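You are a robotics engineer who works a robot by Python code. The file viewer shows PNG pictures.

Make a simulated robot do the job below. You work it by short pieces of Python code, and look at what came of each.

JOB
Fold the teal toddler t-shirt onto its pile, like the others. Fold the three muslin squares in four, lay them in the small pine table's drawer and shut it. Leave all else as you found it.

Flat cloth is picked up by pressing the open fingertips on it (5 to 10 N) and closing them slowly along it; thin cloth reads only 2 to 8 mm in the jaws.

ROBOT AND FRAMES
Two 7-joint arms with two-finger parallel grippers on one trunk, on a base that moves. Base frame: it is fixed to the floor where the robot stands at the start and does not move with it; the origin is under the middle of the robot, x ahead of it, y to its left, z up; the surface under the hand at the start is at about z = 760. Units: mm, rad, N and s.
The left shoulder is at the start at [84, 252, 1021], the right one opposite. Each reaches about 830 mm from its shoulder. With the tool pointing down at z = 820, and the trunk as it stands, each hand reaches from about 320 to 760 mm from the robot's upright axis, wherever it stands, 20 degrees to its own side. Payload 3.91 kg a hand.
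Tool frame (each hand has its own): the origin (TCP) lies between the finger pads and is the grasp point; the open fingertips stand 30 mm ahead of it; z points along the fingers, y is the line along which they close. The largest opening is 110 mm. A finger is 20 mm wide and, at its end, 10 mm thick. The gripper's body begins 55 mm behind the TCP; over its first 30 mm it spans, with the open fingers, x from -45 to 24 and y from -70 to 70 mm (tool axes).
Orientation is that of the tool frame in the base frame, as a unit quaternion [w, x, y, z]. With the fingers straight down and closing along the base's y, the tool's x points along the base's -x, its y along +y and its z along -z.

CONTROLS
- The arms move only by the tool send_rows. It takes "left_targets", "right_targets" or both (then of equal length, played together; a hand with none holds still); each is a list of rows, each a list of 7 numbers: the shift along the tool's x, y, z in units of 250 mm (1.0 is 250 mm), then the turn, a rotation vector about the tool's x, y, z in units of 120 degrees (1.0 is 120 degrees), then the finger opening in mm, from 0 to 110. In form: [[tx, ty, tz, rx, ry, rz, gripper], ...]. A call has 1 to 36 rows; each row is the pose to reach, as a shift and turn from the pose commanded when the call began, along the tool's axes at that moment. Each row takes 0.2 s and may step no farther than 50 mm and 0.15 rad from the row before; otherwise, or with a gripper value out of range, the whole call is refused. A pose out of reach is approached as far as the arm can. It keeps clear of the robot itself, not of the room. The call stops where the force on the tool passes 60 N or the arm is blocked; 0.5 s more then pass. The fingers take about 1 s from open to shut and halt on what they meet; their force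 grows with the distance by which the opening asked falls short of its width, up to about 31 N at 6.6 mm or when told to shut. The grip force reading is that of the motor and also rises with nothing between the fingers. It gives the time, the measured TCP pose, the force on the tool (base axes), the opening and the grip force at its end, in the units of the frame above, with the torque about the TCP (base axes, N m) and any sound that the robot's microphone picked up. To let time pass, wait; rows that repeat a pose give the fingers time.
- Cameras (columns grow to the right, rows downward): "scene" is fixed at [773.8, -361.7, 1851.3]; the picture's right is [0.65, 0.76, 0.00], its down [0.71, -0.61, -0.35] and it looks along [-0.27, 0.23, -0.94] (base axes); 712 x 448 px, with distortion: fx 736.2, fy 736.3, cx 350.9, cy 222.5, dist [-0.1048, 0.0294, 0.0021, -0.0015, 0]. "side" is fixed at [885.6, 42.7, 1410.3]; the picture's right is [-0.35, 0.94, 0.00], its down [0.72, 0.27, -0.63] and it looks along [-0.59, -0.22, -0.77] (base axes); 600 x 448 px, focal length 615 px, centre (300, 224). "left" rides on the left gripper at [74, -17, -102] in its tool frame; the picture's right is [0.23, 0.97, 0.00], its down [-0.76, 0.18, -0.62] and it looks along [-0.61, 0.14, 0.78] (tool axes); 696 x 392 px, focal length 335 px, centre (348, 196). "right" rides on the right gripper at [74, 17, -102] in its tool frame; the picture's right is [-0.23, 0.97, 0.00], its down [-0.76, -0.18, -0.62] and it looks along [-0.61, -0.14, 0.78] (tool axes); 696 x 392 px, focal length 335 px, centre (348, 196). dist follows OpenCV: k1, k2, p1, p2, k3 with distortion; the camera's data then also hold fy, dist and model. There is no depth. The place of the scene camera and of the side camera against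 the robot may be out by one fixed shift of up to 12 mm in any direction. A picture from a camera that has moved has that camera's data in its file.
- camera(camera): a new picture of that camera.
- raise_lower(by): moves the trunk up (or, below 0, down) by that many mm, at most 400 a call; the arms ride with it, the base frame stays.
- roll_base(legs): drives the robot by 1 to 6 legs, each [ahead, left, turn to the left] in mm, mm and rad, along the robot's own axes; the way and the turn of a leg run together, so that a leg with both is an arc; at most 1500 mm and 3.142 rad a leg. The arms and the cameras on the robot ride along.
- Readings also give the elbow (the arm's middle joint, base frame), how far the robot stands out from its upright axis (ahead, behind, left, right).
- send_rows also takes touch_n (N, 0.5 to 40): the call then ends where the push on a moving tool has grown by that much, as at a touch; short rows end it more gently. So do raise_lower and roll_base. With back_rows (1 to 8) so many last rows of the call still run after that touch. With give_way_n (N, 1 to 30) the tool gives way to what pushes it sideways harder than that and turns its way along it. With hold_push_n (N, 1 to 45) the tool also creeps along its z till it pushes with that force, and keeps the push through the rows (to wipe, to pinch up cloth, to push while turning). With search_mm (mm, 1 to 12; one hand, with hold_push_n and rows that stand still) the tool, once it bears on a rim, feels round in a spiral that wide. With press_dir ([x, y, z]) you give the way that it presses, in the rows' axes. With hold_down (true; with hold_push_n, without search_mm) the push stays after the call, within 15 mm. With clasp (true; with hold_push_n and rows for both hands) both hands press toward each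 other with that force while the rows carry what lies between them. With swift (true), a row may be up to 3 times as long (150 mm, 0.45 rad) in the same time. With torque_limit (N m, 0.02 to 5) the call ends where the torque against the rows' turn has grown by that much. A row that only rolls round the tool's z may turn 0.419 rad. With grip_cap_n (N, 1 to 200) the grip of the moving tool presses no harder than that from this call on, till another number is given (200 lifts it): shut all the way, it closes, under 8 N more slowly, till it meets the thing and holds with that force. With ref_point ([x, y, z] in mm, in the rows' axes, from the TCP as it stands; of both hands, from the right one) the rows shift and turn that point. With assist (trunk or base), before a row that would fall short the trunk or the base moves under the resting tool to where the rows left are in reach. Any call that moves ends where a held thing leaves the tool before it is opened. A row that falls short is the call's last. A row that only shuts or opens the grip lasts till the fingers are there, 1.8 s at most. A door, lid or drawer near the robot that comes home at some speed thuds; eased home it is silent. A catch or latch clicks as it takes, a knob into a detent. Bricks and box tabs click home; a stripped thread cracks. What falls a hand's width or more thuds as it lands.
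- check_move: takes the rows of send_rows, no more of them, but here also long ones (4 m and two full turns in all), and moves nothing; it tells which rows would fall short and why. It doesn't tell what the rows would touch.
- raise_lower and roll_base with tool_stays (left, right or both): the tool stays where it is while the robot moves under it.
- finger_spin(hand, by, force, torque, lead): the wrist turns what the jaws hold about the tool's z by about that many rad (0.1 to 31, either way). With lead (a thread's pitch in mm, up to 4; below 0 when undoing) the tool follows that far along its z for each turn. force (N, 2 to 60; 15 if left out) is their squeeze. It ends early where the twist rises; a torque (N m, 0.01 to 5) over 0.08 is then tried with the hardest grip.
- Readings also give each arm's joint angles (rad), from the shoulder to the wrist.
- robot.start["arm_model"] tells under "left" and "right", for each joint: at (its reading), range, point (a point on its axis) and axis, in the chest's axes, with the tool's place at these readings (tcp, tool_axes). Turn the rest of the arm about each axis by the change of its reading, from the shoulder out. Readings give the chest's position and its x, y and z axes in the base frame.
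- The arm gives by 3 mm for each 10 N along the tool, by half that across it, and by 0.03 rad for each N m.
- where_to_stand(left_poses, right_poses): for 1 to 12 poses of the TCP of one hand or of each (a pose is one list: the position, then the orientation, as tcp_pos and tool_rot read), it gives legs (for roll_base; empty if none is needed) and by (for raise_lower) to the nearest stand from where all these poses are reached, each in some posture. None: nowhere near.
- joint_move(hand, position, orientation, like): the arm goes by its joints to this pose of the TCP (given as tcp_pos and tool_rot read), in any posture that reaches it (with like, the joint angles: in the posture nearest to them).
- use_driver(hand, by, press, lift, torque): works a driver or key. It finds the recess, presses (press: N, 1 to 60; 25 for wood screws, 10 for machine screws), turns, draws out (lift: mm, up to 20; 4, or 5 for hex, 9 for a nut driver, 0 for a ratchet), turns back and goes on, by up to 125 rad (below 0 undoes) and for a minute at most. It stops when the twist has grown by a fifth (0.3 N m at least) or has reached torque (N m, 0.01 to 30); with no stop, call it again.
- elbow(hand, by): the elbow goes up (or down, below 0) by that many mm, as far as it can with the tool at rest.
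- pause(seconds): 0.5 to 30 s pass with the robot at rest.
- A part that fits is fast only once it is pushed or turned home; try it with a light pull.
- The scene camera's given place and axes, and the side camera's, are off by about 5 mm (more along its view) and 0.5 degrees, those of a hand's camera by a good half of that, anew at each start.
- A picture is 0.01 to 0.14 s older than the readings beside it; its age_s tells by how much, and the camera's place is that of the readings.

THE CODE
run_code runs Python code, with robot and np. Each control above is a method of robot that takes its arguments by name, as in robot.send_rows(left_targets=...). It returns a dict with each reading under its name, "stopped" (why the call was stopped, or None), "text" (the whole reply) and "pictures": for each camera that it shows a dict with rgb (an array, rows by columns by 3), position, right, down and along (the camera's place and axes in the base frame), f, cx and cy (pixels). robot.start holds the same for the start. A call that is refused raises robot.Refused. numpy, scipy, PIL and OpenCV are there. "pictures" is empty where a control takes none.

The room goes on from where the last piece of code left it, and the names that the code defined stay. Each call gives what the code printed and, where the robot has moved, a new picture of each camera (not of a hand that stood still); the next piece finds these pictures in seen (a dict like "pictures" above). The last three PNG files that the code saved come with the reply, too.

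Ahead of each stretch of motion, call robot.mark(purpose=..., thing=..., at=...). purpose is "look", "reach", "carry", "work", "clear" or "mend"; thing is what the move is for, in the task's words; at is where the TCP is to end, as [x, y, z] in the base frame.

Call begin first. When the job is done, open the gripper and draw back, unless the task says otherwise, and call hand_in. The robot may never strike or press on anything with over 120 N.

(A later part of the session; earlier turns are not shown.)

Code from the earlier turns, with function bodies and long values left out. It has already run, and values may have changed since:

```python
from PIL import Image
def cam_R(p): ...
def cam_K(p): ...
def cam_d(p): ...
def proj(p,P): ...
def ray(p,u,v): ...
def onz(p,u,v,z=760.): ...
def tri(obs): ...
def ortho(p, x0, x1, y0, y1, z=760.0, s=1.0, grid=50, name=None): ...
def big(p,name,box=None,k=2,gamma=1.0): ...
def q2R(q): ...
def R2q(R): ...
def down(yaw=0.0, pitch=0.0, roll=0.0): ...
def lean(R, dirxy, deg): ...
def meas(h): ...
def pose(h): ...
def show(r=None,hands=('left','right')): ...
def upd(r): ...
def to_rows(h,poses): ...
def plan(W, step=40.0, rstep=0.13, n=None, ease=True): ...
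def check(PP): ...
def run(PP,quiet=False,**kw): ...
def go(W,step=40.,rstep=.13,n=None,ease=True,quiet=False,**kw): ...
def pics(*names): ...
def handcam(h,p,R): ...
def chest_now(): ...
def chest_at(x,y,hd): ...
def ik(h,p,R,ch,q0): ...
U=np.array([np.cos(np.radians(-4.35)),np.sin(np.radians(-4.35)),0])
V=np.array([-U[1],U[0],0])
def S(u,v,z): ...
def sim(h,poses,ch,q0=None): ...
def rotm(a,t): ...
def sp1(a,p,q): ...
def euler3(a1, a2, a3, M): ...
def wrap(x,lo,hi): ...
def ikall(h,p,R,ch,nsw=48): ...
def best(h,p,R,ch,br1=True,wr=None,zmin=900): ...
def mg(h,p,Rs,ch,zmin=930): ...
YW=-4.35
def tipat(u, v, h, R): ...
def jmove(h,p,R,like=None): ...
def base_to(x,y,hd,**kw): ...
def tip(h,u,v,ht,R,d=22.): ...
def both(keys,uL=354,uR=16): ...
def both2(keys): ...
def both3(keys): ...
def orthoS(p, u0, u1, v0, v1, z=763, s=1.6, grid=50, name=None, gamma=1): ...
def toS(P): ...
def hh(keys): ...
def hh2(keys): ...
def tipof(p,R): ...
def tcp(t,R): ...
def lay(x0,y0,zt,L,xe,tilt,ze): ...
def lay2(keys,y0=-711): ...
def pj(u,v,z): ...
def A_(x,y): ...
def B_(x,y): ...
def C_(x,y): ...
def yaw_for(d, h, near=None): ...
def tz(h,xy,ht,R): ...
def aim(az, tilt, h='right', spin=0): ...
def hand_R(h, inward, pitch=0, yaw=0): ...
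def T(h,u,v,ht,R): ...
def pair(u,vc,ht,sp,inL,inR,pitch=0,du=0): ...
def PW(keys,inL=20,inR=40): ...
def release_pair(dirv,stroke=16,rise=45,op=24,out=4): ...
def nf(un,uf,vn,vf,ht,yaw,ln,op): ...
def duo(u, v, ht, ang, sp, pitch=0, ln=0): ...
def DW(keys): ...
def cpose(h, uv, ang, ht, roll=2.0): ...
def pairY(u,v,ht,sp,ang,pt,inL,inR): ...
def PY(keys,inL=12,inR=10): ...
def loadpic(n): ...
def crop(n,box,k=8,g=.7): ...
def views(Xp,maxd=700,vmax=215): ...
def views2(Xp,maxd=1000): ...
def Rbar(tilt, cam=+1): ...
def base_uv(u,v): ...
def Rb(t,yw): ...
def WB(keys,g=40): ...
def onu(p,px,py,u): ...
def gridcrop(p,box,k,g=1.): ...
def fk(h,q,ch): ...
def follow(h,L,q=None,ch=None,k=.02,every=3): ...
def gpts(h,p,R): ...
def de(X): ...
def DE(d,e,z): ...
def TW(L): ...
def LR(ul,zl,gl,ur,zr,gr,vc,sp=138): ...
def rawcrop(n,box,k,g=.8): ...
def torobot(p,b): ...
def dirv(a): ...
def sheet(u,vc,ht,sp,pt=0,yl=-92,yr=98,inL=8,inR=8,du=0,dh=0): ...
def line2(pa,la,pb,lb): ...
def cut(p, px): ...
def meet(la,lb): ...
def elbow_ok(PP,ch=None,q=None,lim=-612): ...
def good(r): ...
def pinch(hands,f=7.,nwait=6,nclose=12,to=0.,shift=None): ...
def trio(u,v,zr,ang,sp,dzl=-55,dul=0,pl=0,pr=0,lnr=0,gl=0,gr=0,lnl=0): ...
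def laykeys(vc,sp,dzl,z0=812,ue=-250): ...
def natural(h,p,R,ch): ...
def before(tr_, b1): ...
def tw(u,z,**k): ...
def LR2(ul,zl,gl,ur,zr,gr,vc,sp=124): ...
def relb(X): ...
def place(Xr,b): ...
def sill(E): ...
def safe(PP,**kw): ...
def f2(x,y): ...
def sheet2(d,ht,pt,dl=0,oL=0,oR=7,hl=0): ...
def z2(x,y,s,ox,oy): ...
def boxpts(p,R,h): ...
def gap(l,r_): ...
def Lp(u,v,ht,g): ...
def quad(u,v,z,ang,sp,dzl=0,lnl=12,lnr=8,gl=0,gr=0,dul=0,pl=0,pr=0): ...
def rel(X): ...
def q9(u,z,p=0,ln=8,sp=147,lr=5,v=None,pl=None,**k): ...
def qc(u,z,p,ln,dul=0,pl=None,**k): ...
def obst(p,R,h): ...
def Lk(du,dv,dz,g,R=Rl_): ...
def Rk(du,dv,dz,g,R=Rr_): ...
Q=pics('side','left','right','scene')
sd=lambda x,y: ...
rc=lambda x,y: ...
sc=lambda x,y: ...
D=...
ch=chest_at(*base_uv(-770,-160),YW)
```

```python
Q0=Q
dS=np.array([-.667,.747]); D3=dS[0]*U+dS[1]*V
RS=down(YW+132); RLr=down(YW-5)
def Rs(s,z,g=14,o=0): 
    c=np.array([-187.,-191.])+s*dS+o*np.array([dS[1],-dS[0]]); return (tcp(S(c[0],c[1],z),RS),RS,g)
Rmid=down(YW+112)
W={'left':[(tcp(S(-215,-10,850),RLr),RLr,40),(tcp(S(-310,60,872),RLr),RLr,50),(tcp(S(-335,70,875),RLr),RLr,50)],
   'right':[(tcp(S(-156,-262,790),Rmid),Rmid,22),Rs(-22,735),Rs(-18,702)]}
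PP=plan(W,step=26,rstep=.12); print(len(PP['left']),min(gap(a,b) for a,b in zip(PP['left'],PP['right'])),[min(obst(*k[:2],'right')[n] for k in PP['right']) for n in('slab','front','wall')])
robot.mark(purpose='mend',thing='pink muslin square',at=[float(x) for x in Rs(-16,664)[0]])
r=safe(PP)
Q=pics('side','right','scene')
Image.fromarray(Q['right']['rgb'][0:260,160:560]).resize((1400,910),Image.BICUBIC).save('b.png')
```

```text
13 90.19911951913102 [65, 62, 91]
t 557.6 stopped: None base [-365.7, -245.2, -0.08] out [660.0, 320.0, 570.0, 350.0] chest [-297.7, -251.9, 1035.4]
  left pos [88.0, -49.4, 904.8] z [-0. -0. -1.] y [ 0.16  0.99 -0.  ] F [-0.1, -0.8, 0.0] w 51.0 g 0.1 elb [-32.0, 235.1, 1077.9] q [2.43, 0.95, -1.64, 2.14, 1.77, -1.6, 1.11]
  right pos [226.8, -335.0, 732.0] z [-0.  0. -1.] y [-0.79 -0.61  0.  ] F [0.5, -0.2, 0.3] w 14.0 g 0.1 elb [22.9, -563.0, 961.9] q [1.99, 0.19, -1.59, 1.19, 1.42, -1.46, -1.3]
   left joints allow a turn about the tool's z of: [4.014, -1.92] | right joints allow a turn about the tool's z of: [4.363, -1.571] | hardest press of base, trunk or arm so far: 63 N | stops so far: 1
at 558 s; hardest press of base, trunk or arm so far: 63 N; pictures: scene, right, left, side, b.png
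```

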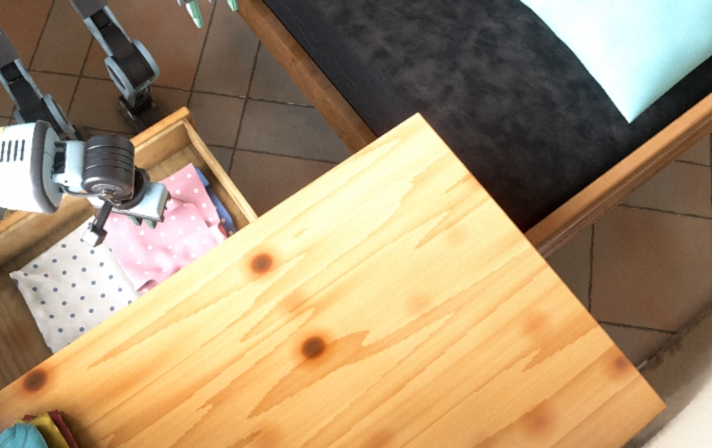

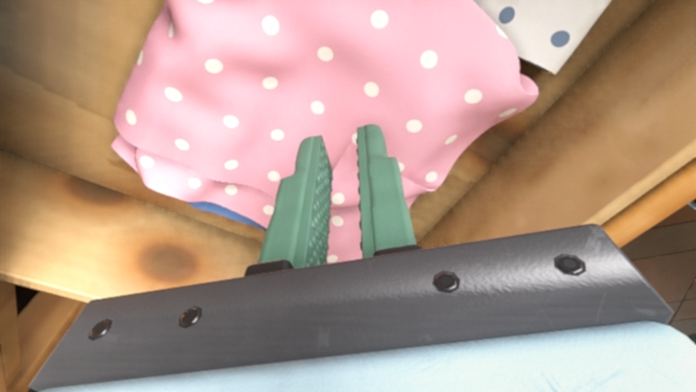

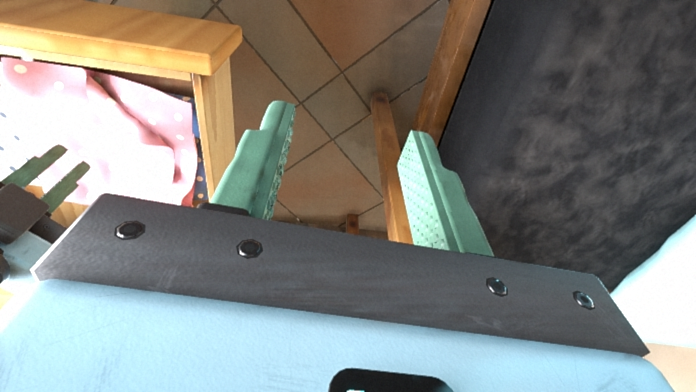

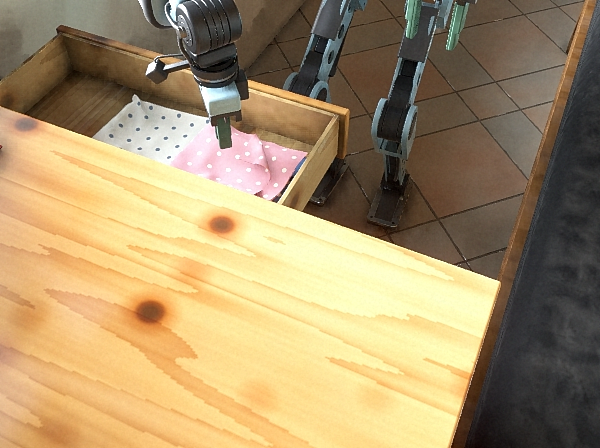

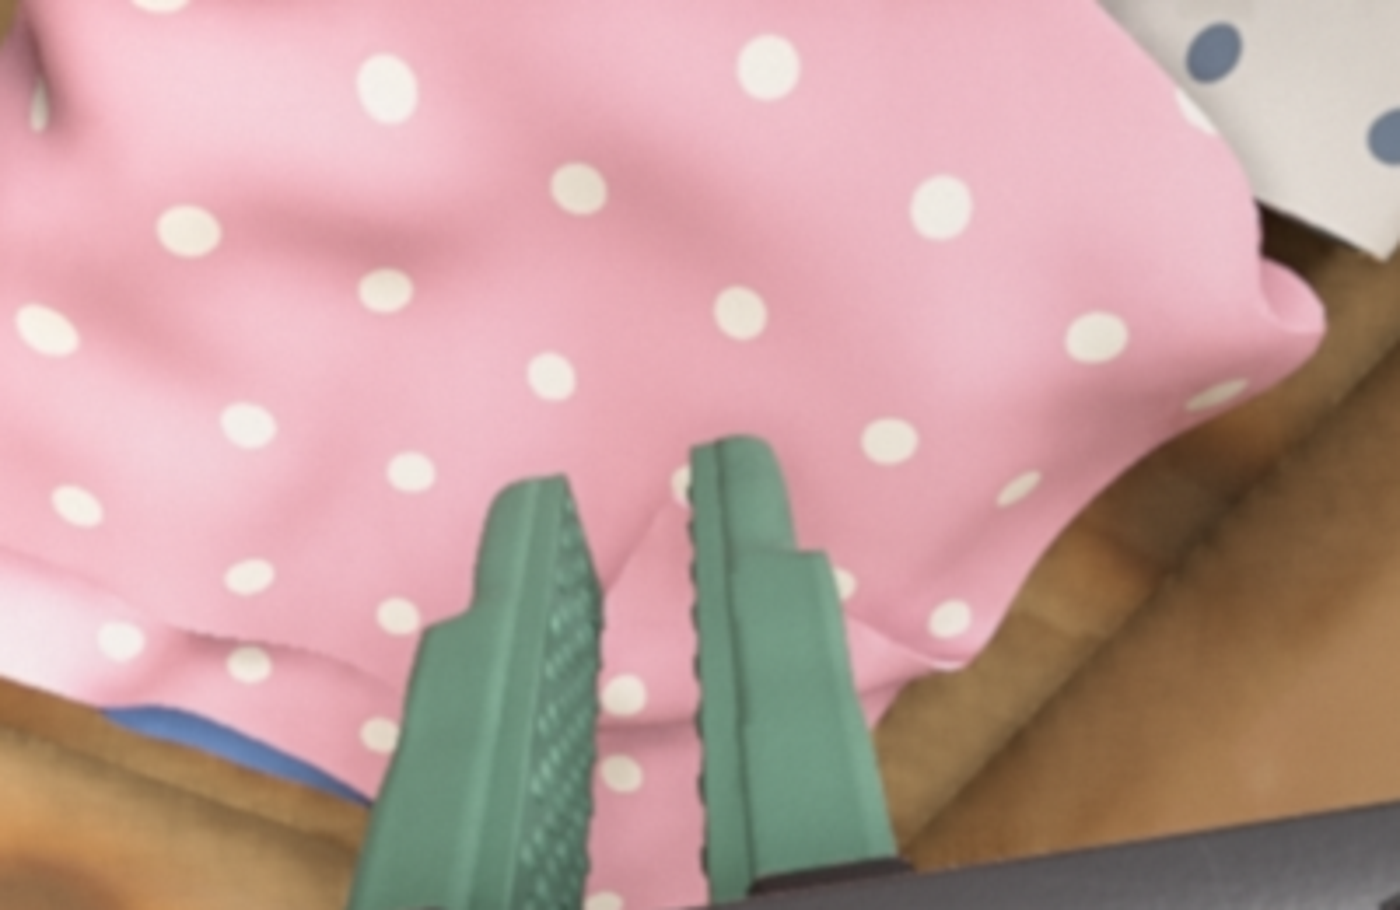

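```python
r0=lambda x,y:(Q0['right'],*z2(x,y,4.5,290,25)); r1=lambda x,y:(Q['right'],*z2(x,y,3.5,160,0)); sc=lambda x,y:(Q0['scene'],*z2(x,y,5,60,130))
for nm,a,b,c in [('in1',(535,498),(551,376),(513,521)),('in2',(618,395),(740,313),(410,514)),('in3',(778,411),(889,441),(371,438)),('flap2',(729,679),(624,694),(553,357)),('2nd',(775,735),(621,773),(590,309)),('r1',(870,262),(1096,337),(277,448)),('r2',(525,261),(768,67),(355,594)),('corner',(667,524),(665,506),None),('far',(467,391),(578,188),(451,587)),('white',(672,29),(1213,52),None)]:
    X,e=tri([r0(*a),r1(*b)]); s=toS(X)
    out=[nm,s.round(1),np.abs(e).max(),'s,o',round((s[:2]-[-187,-191])@dS),round((s[:2]-[-187,-191])@[dS[1],-dS[0]])]
    if c: X2,e2=tri([r1(*b),sc(*c)]); out+=[toS(X2).round(),np.abs(e2).max()]
    print(*out)
```

```text
in1 [-160.5 -197.7  662.1] 1.4 s,o -23 15 [-159. -201.  670.] 1.3
in2 [-178.8 -222.8  669.9] 1.8 s,o -29 -15 [-174. -228.  688.] 1.5
in3 [-206.4 -219.1  676.9] 1.4 s,o -8 -33 [-199. -225.  698.] 2.1
flap2 [-196.  -156.   674.9] 0.1 s,o 32 17 [-196. -159.  680.] 2.0
2nd [-205.3 -137.   672.6] 0.1 s,o 53 22 [-206. -139.  676.] 2.0
r1 [-220.9 -246.1  679.1] 1.5 s,o -19 -62 [-205. -252.  714.] 6.0
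r2 [-165.1 -251.4  669.1] 2.8 s,o -60 -24 [-161. -256.  689.] 8.2
corner [-186.4 -187.6  663.4] 2.4 s,o 2 3
far [-151.  -225.7  665.5] 2.4 s,o -50 4 [-150. -229.  676.] 4.7
white [-196.7 -285.3  690.5] 30.3 s,o -64 -70
at 558 s; hardest press of base, trunk or arm so far: 63 N; pictures: none, as the robot has not moved
```

```python
r=safe(plan({'right':[Rs(-16,678,o=3),Rs(-14,661,o=3)]},step=11))
if good(r) and r['right_contact_force'][2]<2.5:
    PP=plan({'right':[Rs(0,661,o=3),Rs(15,664,o=3),Rs(30,668,o=3),Rs(48,673,o=3),Rs(66,679,o=3),Rs(78,700,o=3),Rs(74,745,o=0)]},step=9,ease=False)
    print([min(obst(*k[:2],'right')[n] for k in PP['right']) for n in('slab','front','wall')])
    r=safe(PP)
Q=pics('side','right','scene','left')
Image.fromarray(Q['side']['rgb'][105:215,160:320]).resize((1280,880),Image.BICUBIC).point(lambda x:255*(x/255)**2).save('a.png')
Image.fromarray(np.hstack([orthoS(Q['scene'],-300,-30,-320,-40,z=666,s=2.6,grid=20,gamma=2.5),orthoS(Q['right'],-300,-30,-320,-40,z=670,s=2.6,grid=20,gamma=1.5)])).save('c.png')
```

```text
t 559.0 stopped: None base [-365.6, -245.2, -0.08] out [660.0, 320.0, 570.0, 340.0] chest [-298.1, -251.6, 1036.7]
  right pos [226.5, -330.0, 691.5] z [-0. -0. -1.] y [-0.79 -0.61  0.  ] F [0.4, -0.2, 0.4] w 14.0 g 0.2 elb [20.0, -550.1, 943.9] q [1.93, 0.15, -1.63, 1.12, 1.4, -1.38, -1.32]
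   right joints allow a turn about the tool's z of: [4.363, -1.571] | hardest press of base, trunk or arm so far: 63 N | stops so far: 1
[65, 19, 38]
t 563.0 stopped: None base [-365.7, -245.3, -0.08] out [600.0, 320.0, 570.0, 320.0] chest [-298.0, -251.7, 1037.3]
  right pos [171.1, -261.7, 775.4] z [-0.  0. -1.] y [-0.79 -0.61  0.  ] F [0.6, -0.1, 0.5] w 14.0 g 0.1 elb [28.9, -534.9, 979.9] q [2.03, 0.11, -1.56, 1.36, 1.44, -1.54, -1.04]
   right joints allow a turn about the tool's z of: [4.014, -1.92] | hardest press of base, trunk or arm so far: 63 N | stops so far: 1
at 563 s; hardest press of base, trunk or arm so far: 63 N; pictures: scene, right, side, a.png, c.png
```

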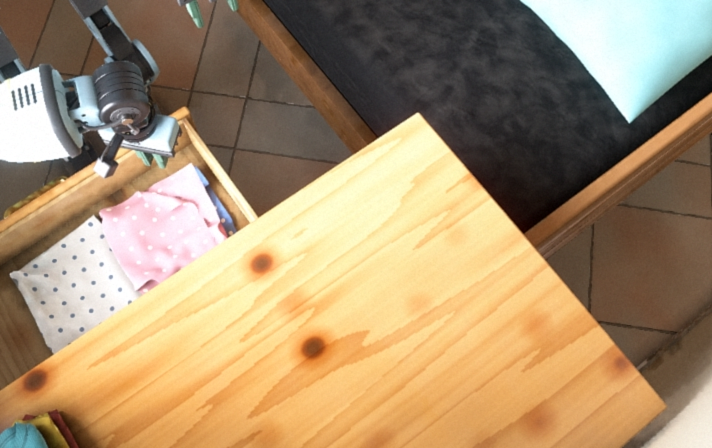

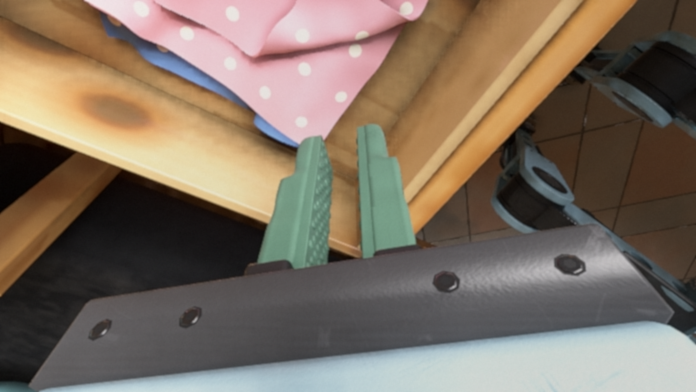

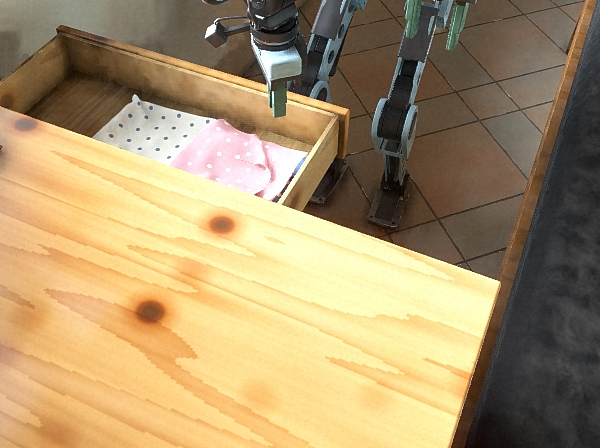

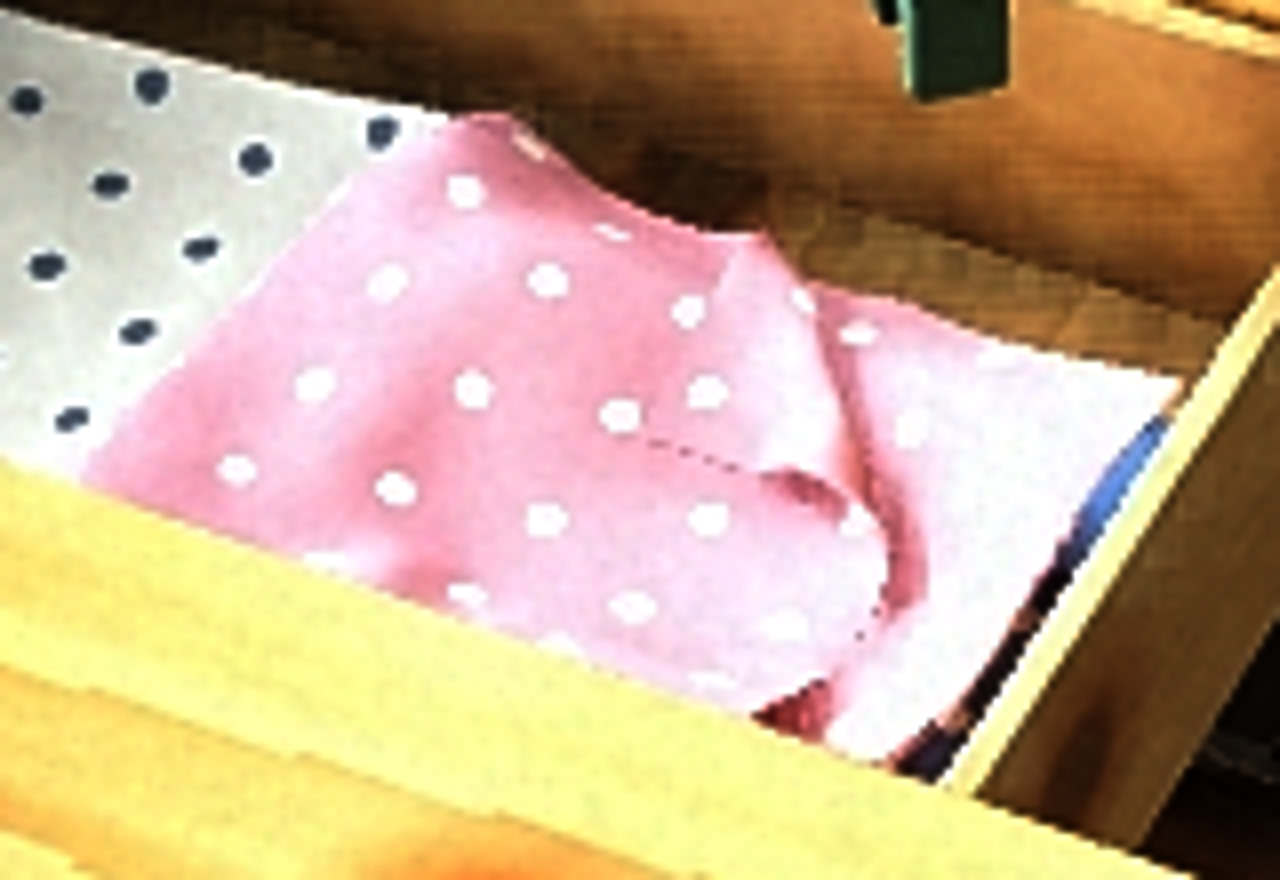

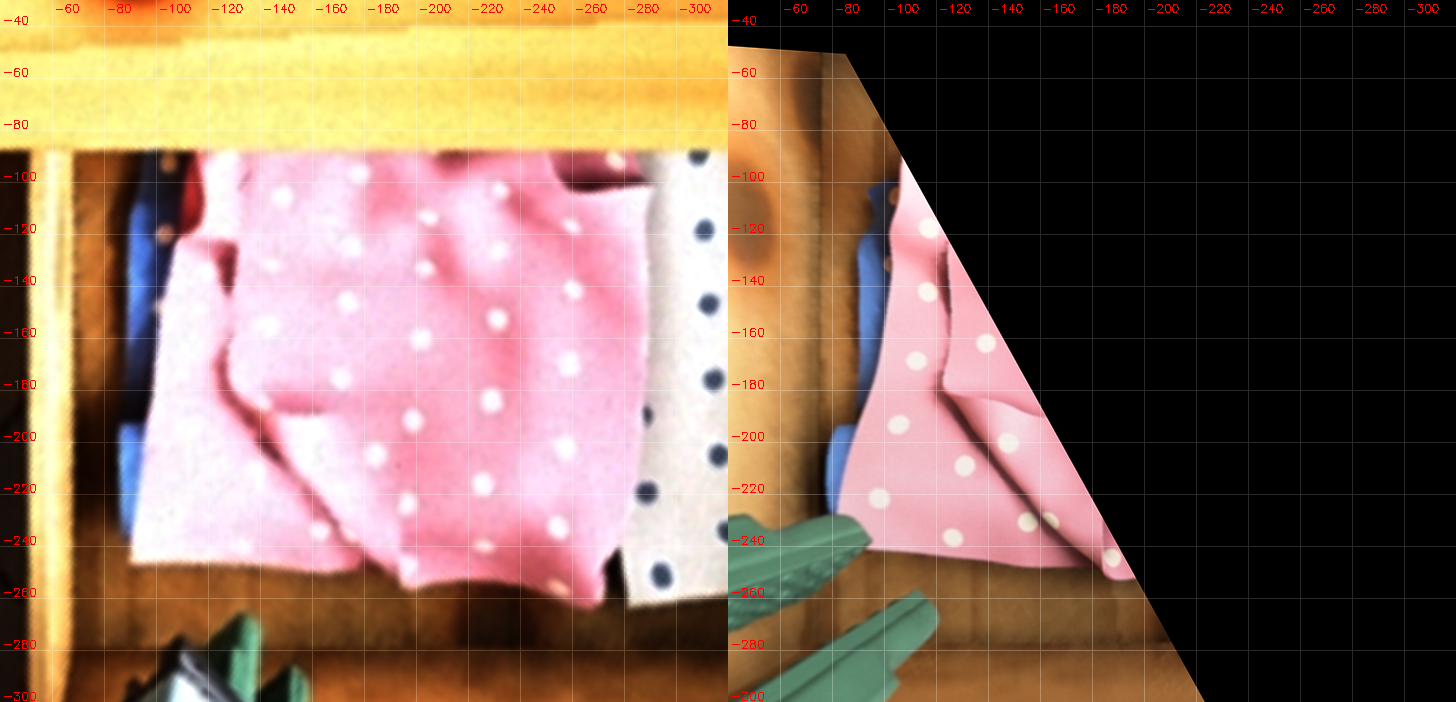

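```python
robot.mark(purpose='mend',thing='pink muslin square',at=[float(x) for x in Rs(-14,654,o=3)[0]])
r=safe(plan({'right':[Rs(20,715,o=2),Rs(-12,682,o=3),Rs(-15,663,o=3)]},step=22),quiet=True)
if good(r):
    r=run({'right':[Rs(-15,z,o=3) for z in np.arange(661,643,-2.)]},touch_n=1.2)
    p,R=meas('right'); print(toS(tipof(p,R)))
Q=pics('side','right')
Image.fromarray(Q['right']['rgb'][40:260,220:480]).resize((1170,990),Image.BICUBIC).point(lambda x:255*(x/255)**1.5).save('b.png')
```

```text
t 567.7 stopped: stopped in row 9 (right hand): the force on the tool changed by as much as was asked; the commanded pose now lies on the row's line, as far along as the tool got base [-365.6, -245.2, -0.08] out [660.0, 320.0, 570.0, 340.0] chest [-298.0, -251.8, 1036.4]
  right pos [228.2, -330.2, 679.4] z [-0.  0. -1.] y [-0.79 -0.61  0.  ] F [0.7, 0.1, 1.3] w 14.0 g 0.1 elb [19.1, -545.9, 937.0] q [1.91, 0.14, -1.63, 1.09, 1.38, -1.37, -1.34]
   right joints allow a turn about the tool's z of: [4.363, -1.571] | hardest press of base, trunk or arm so far: 63 N | stops so far: 1 | stopped in row 9 (right hand): the force on the tool changed by as much as was asked; the commanded pose now lies on the row's line, as far along as the tool got
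[-174.2824397  -199.44085765  649.40024   ]
at 568 s; hardest press of base, trunk or arm so far: 63 N; pictures: scene, right, side, b.png
```

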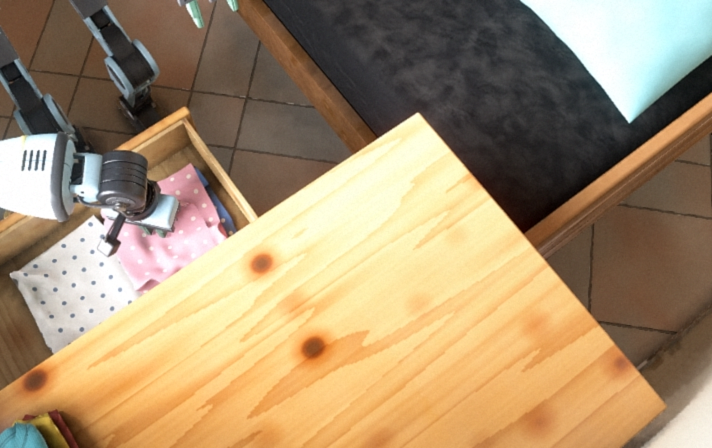

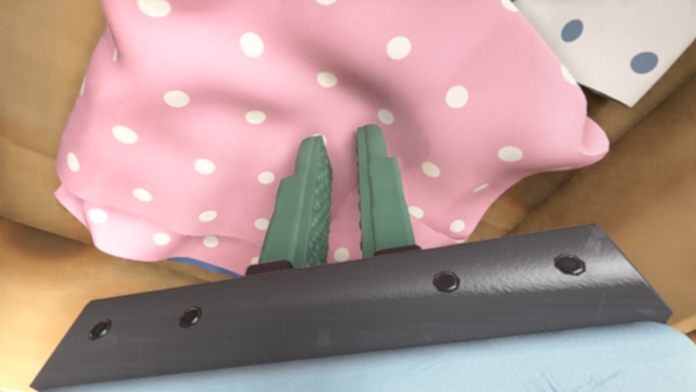

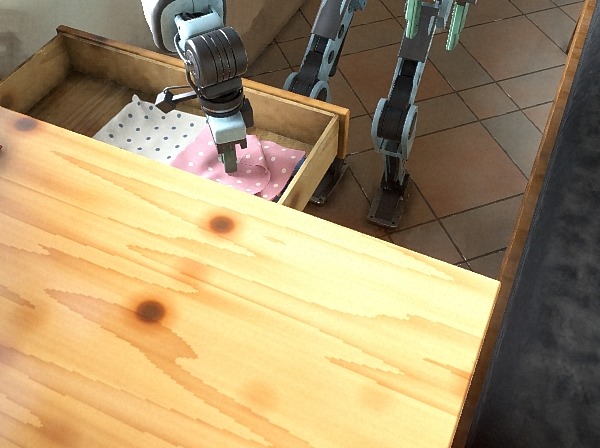

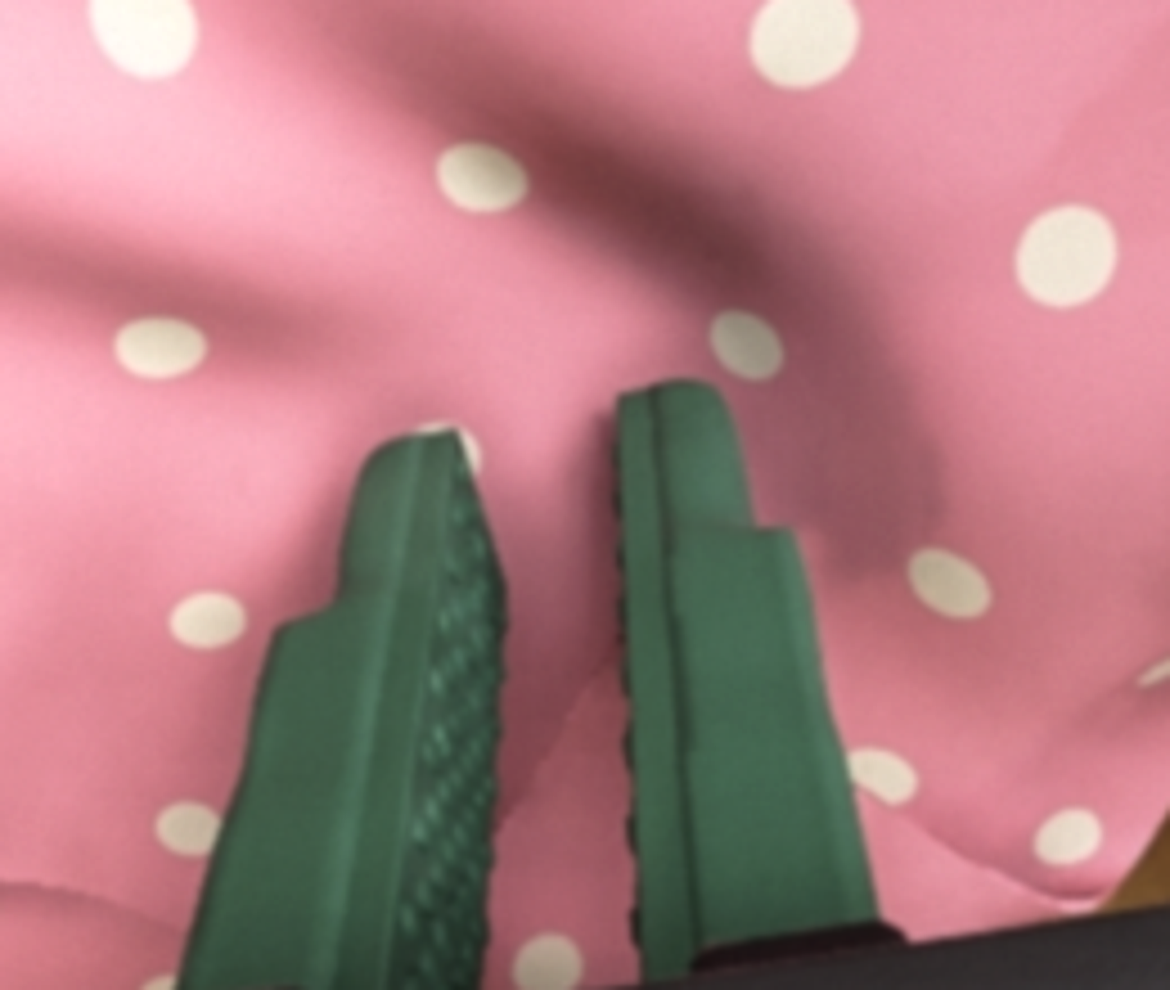

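```python
r=safe({'right':[Rs(s,z,o=2) for s,z in((-11,652),(-5,652),(2,652),(9,652.5),(16,653),(22,654))]})
Q=pics('side','right')
Image.fromarray(Q['right']['rgb'][40:260,220:480]).resize((1170,990),Image.BICUBIC).point(lambda x:255*(x/255)**1.5).save('b.png')
Image.fromarray(Q['side']['rgb'][105:215,160:320]).resize((1280,880),Image.BICUBIC).point(lambda x:255*(x/255)**2).save('a.png')
```

```text
t 569.2 stopped: None base [-365.7, -245.2, -0.08] out [630.0, 320.0, 570.0, 330.0] chest [-298.0, -251.8, 1036.4]
  right pos [203.9, -302.3, 683.5] z [ 0. -0. -1.] y [-0.8  -0.61  0.  ] F [0.8, -0.4, 0.5] w 14.0 g 0.1 elb [19.1, -541.2, 936.0] q [1.91, 0.13, -1.63, 1.19, 1.35, -1.39, -1.21]
   right joints allow a turn about the tool's z of: [4.712, -1.745] | hardest press of base, trunk or arm so far: 63 N | stops so far: 1
at 569 s; hardest press of base, trunk or arm so far: 63 N; pictures: scene, right, side, b.png, a.png
```

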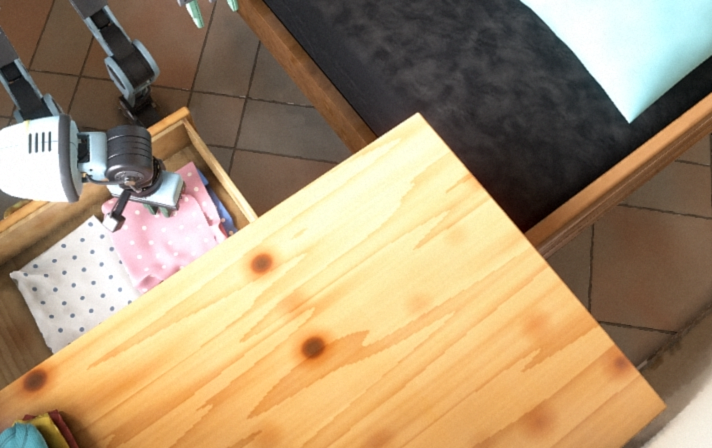

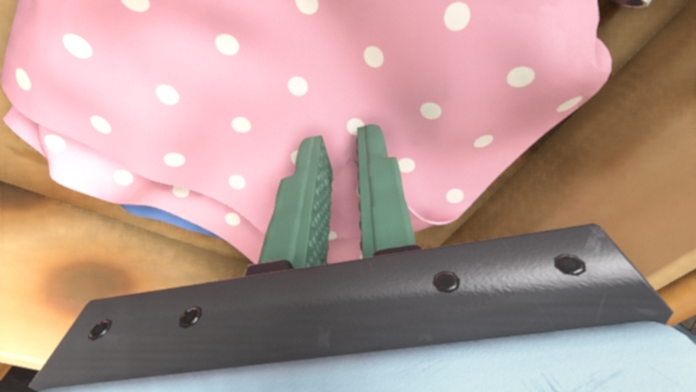

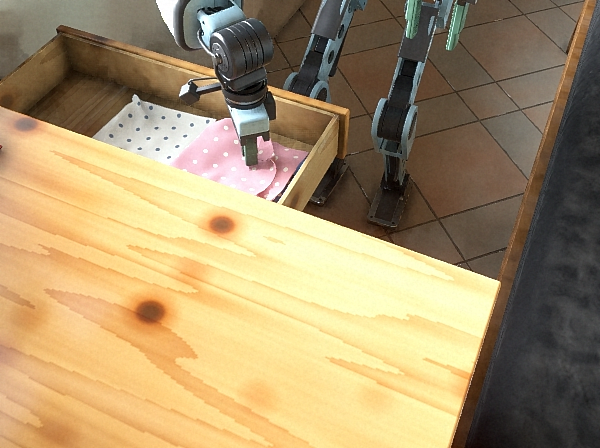

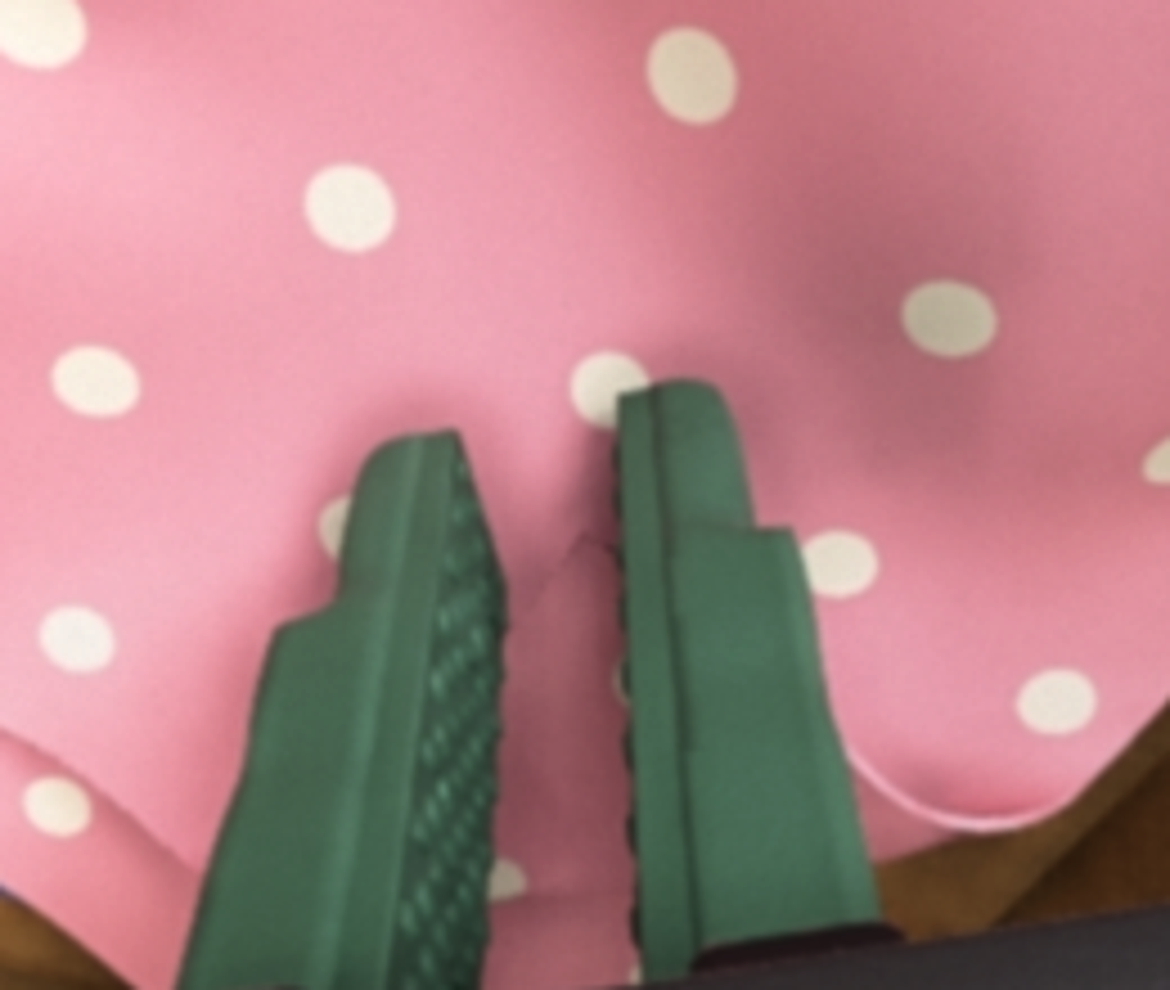

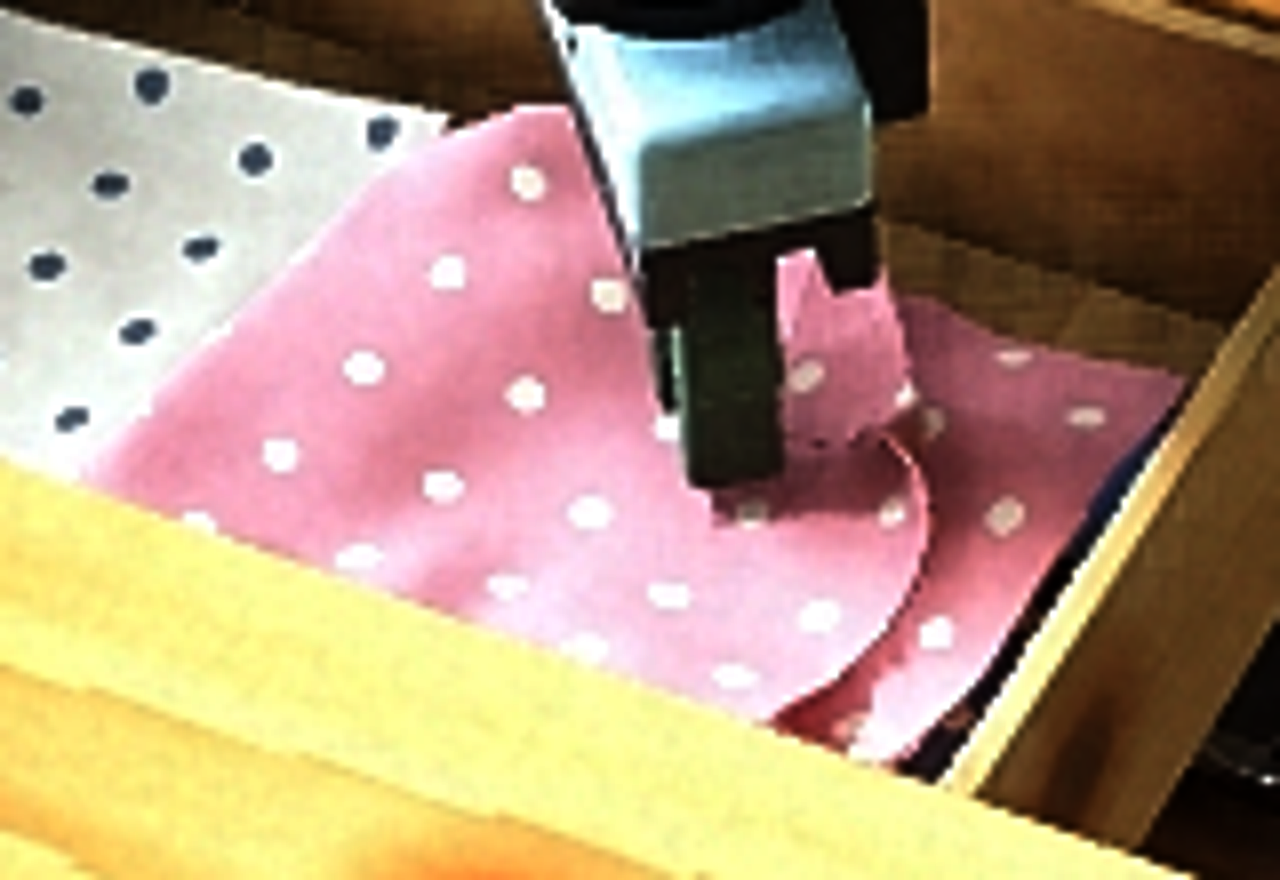

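```python
PP={'right':[Rs(s,z,o=2) for s,z in((30,656.5),(39,659),(48,661.5),(57,664),(66,666.5),(75,669.5),(82,676),(85,692),(82,715),(70,738),(55,752))]}
print([min(obst(*k[:2],'right')[n] for k in PP['right']) for n in('slab','front','wall')])
r=safe(PP)
Q=pics('side','right','scene','left')
Image.fromarray(Q['side']['rgb'][105:215,160:320]).resize((1280,880),Image.BICUBIC).point(lambda x:255*(x/255)**2).save('a.png')
Image.fromarray(np.hstack([orthoS(Q['scene'],-300,-30,-320,-40,z=664,s=2.6,grid=20,gamma=2.5),orthoS(Q['right'],-300,-30,-320,-40,z=666,s=2.6,grid=20,gamma=1.5)])).save('c.png')
```

```text
[89, 12, 28]
t 572.6 stopped: None base [-365.7, -245.2, -0.08] out [610.0, 320.0, 570.0, 330.0] chest [-297.9, -251.9, 1036.3]
  right pos [183.8, -276.2, 780.8] z [ 0.   -0.01 -1.  ] y [-0.8  -0.61  0.  ] F [0.6, -0.4, 0.4] w 14.0 g 0.1 elb [28.1, -542.0, 982.0] q [2.04, 0.13, -1.55, 1.35, 1.44, -1.55, -1.08]
   right joints allow a turn about the tool's z of: [4.189, -1.92] | hardest press of base, trunk or arm so far: 63 N | stops so far: 1
at 573 s; hardest press of base, trunk or arm so far: 63 N; pictures: scene, right, side, a.png, c.png
```

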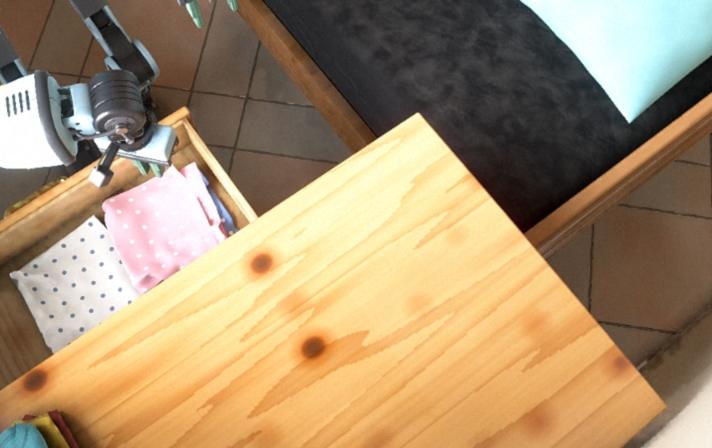

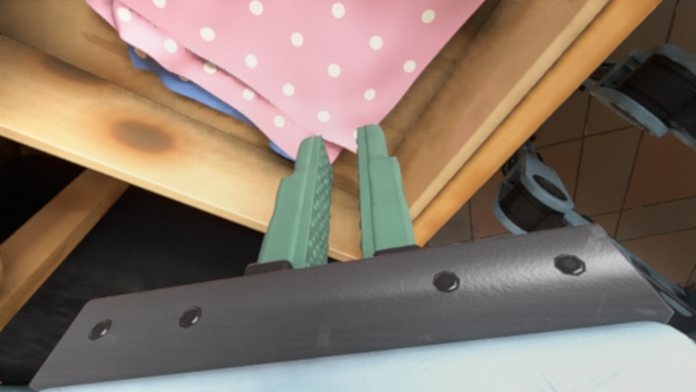

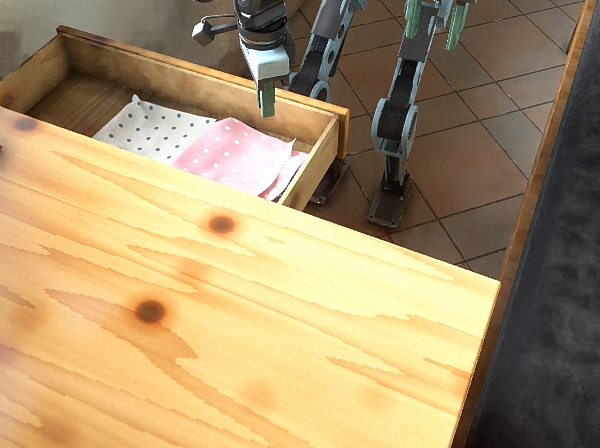

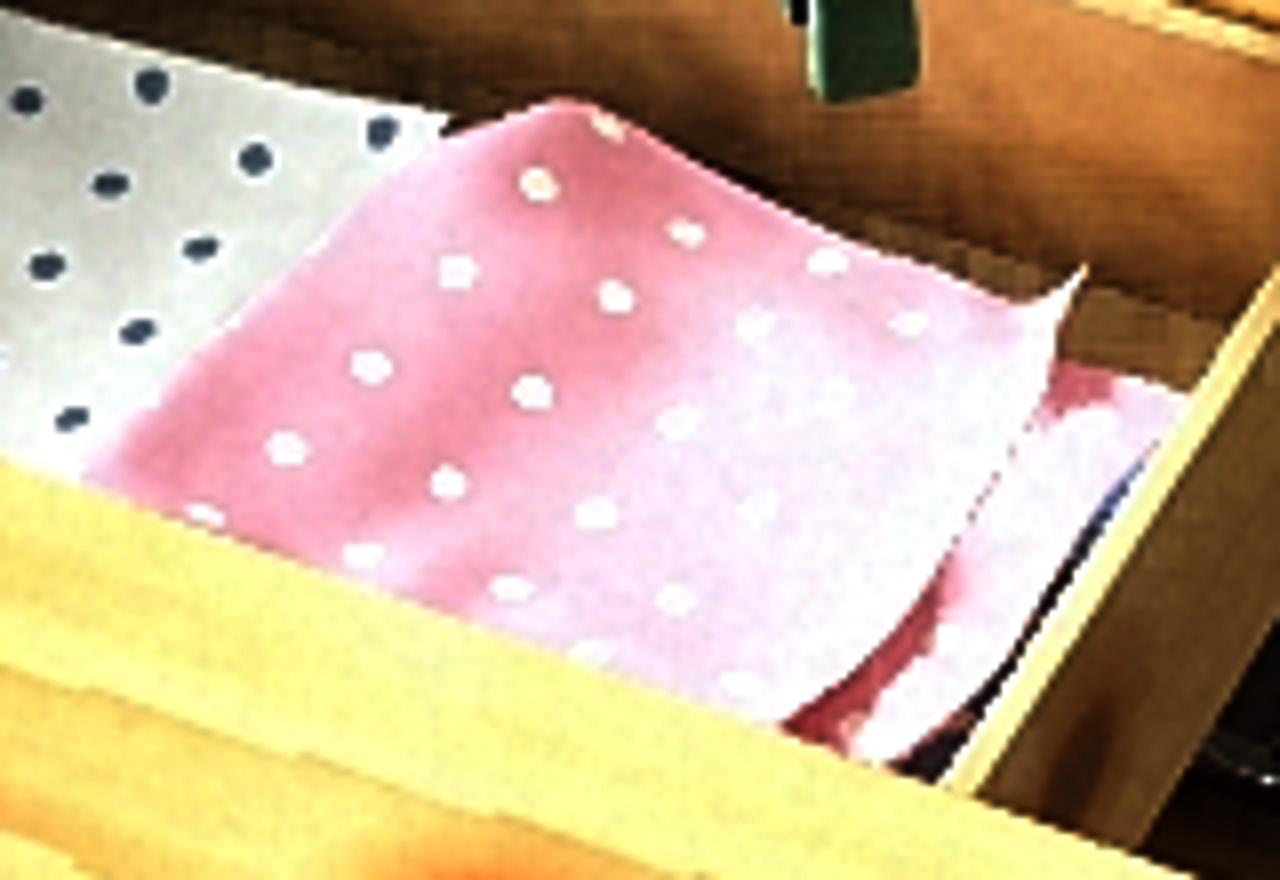

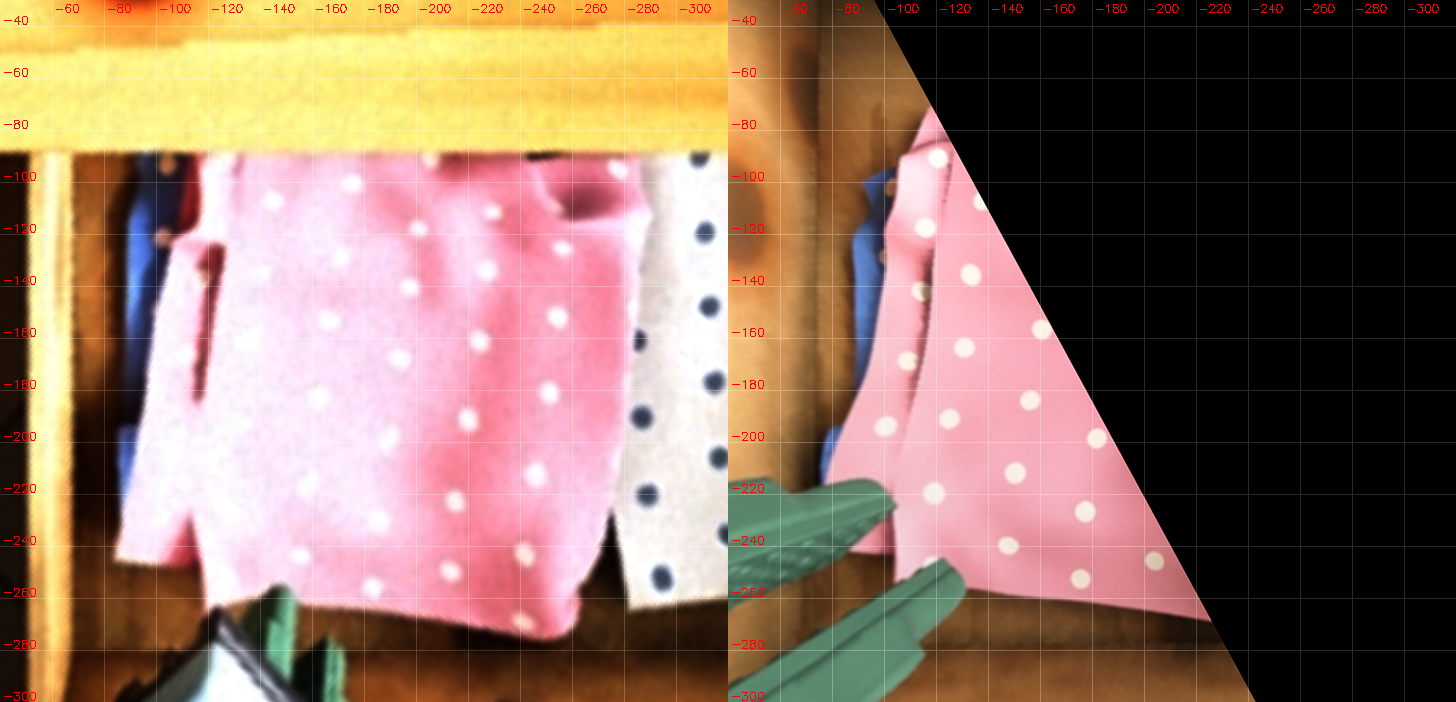

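```python
Image.fromarray(Q['left']['rgb'][40:240,0:240]).resize((1200,1000),Image.BICUBIC).point(lambda x:255*(x/255)**2.2).save('a.png')
Image.fromarray(Q['right']['rgb'][0:200,70:490]).resize((1470,700),Image.BICUBIC).point(lambda x:255*(x/255)**1.5).save('b.png')
sd=lambda x,y:(Q['side'],*z2(x,y,8,160,105))
Image.fromarray(Q['scene']['rgb'][140:345,0:250]).resize((1250,1025),Image.BICUBIC).point(lambda x:255*(x/255)**2).save('c.png')
```

```text
at 573 s; hardest press of base, trunk or arm so far: 63 N; pictures: a.png, b.png, c.png
```

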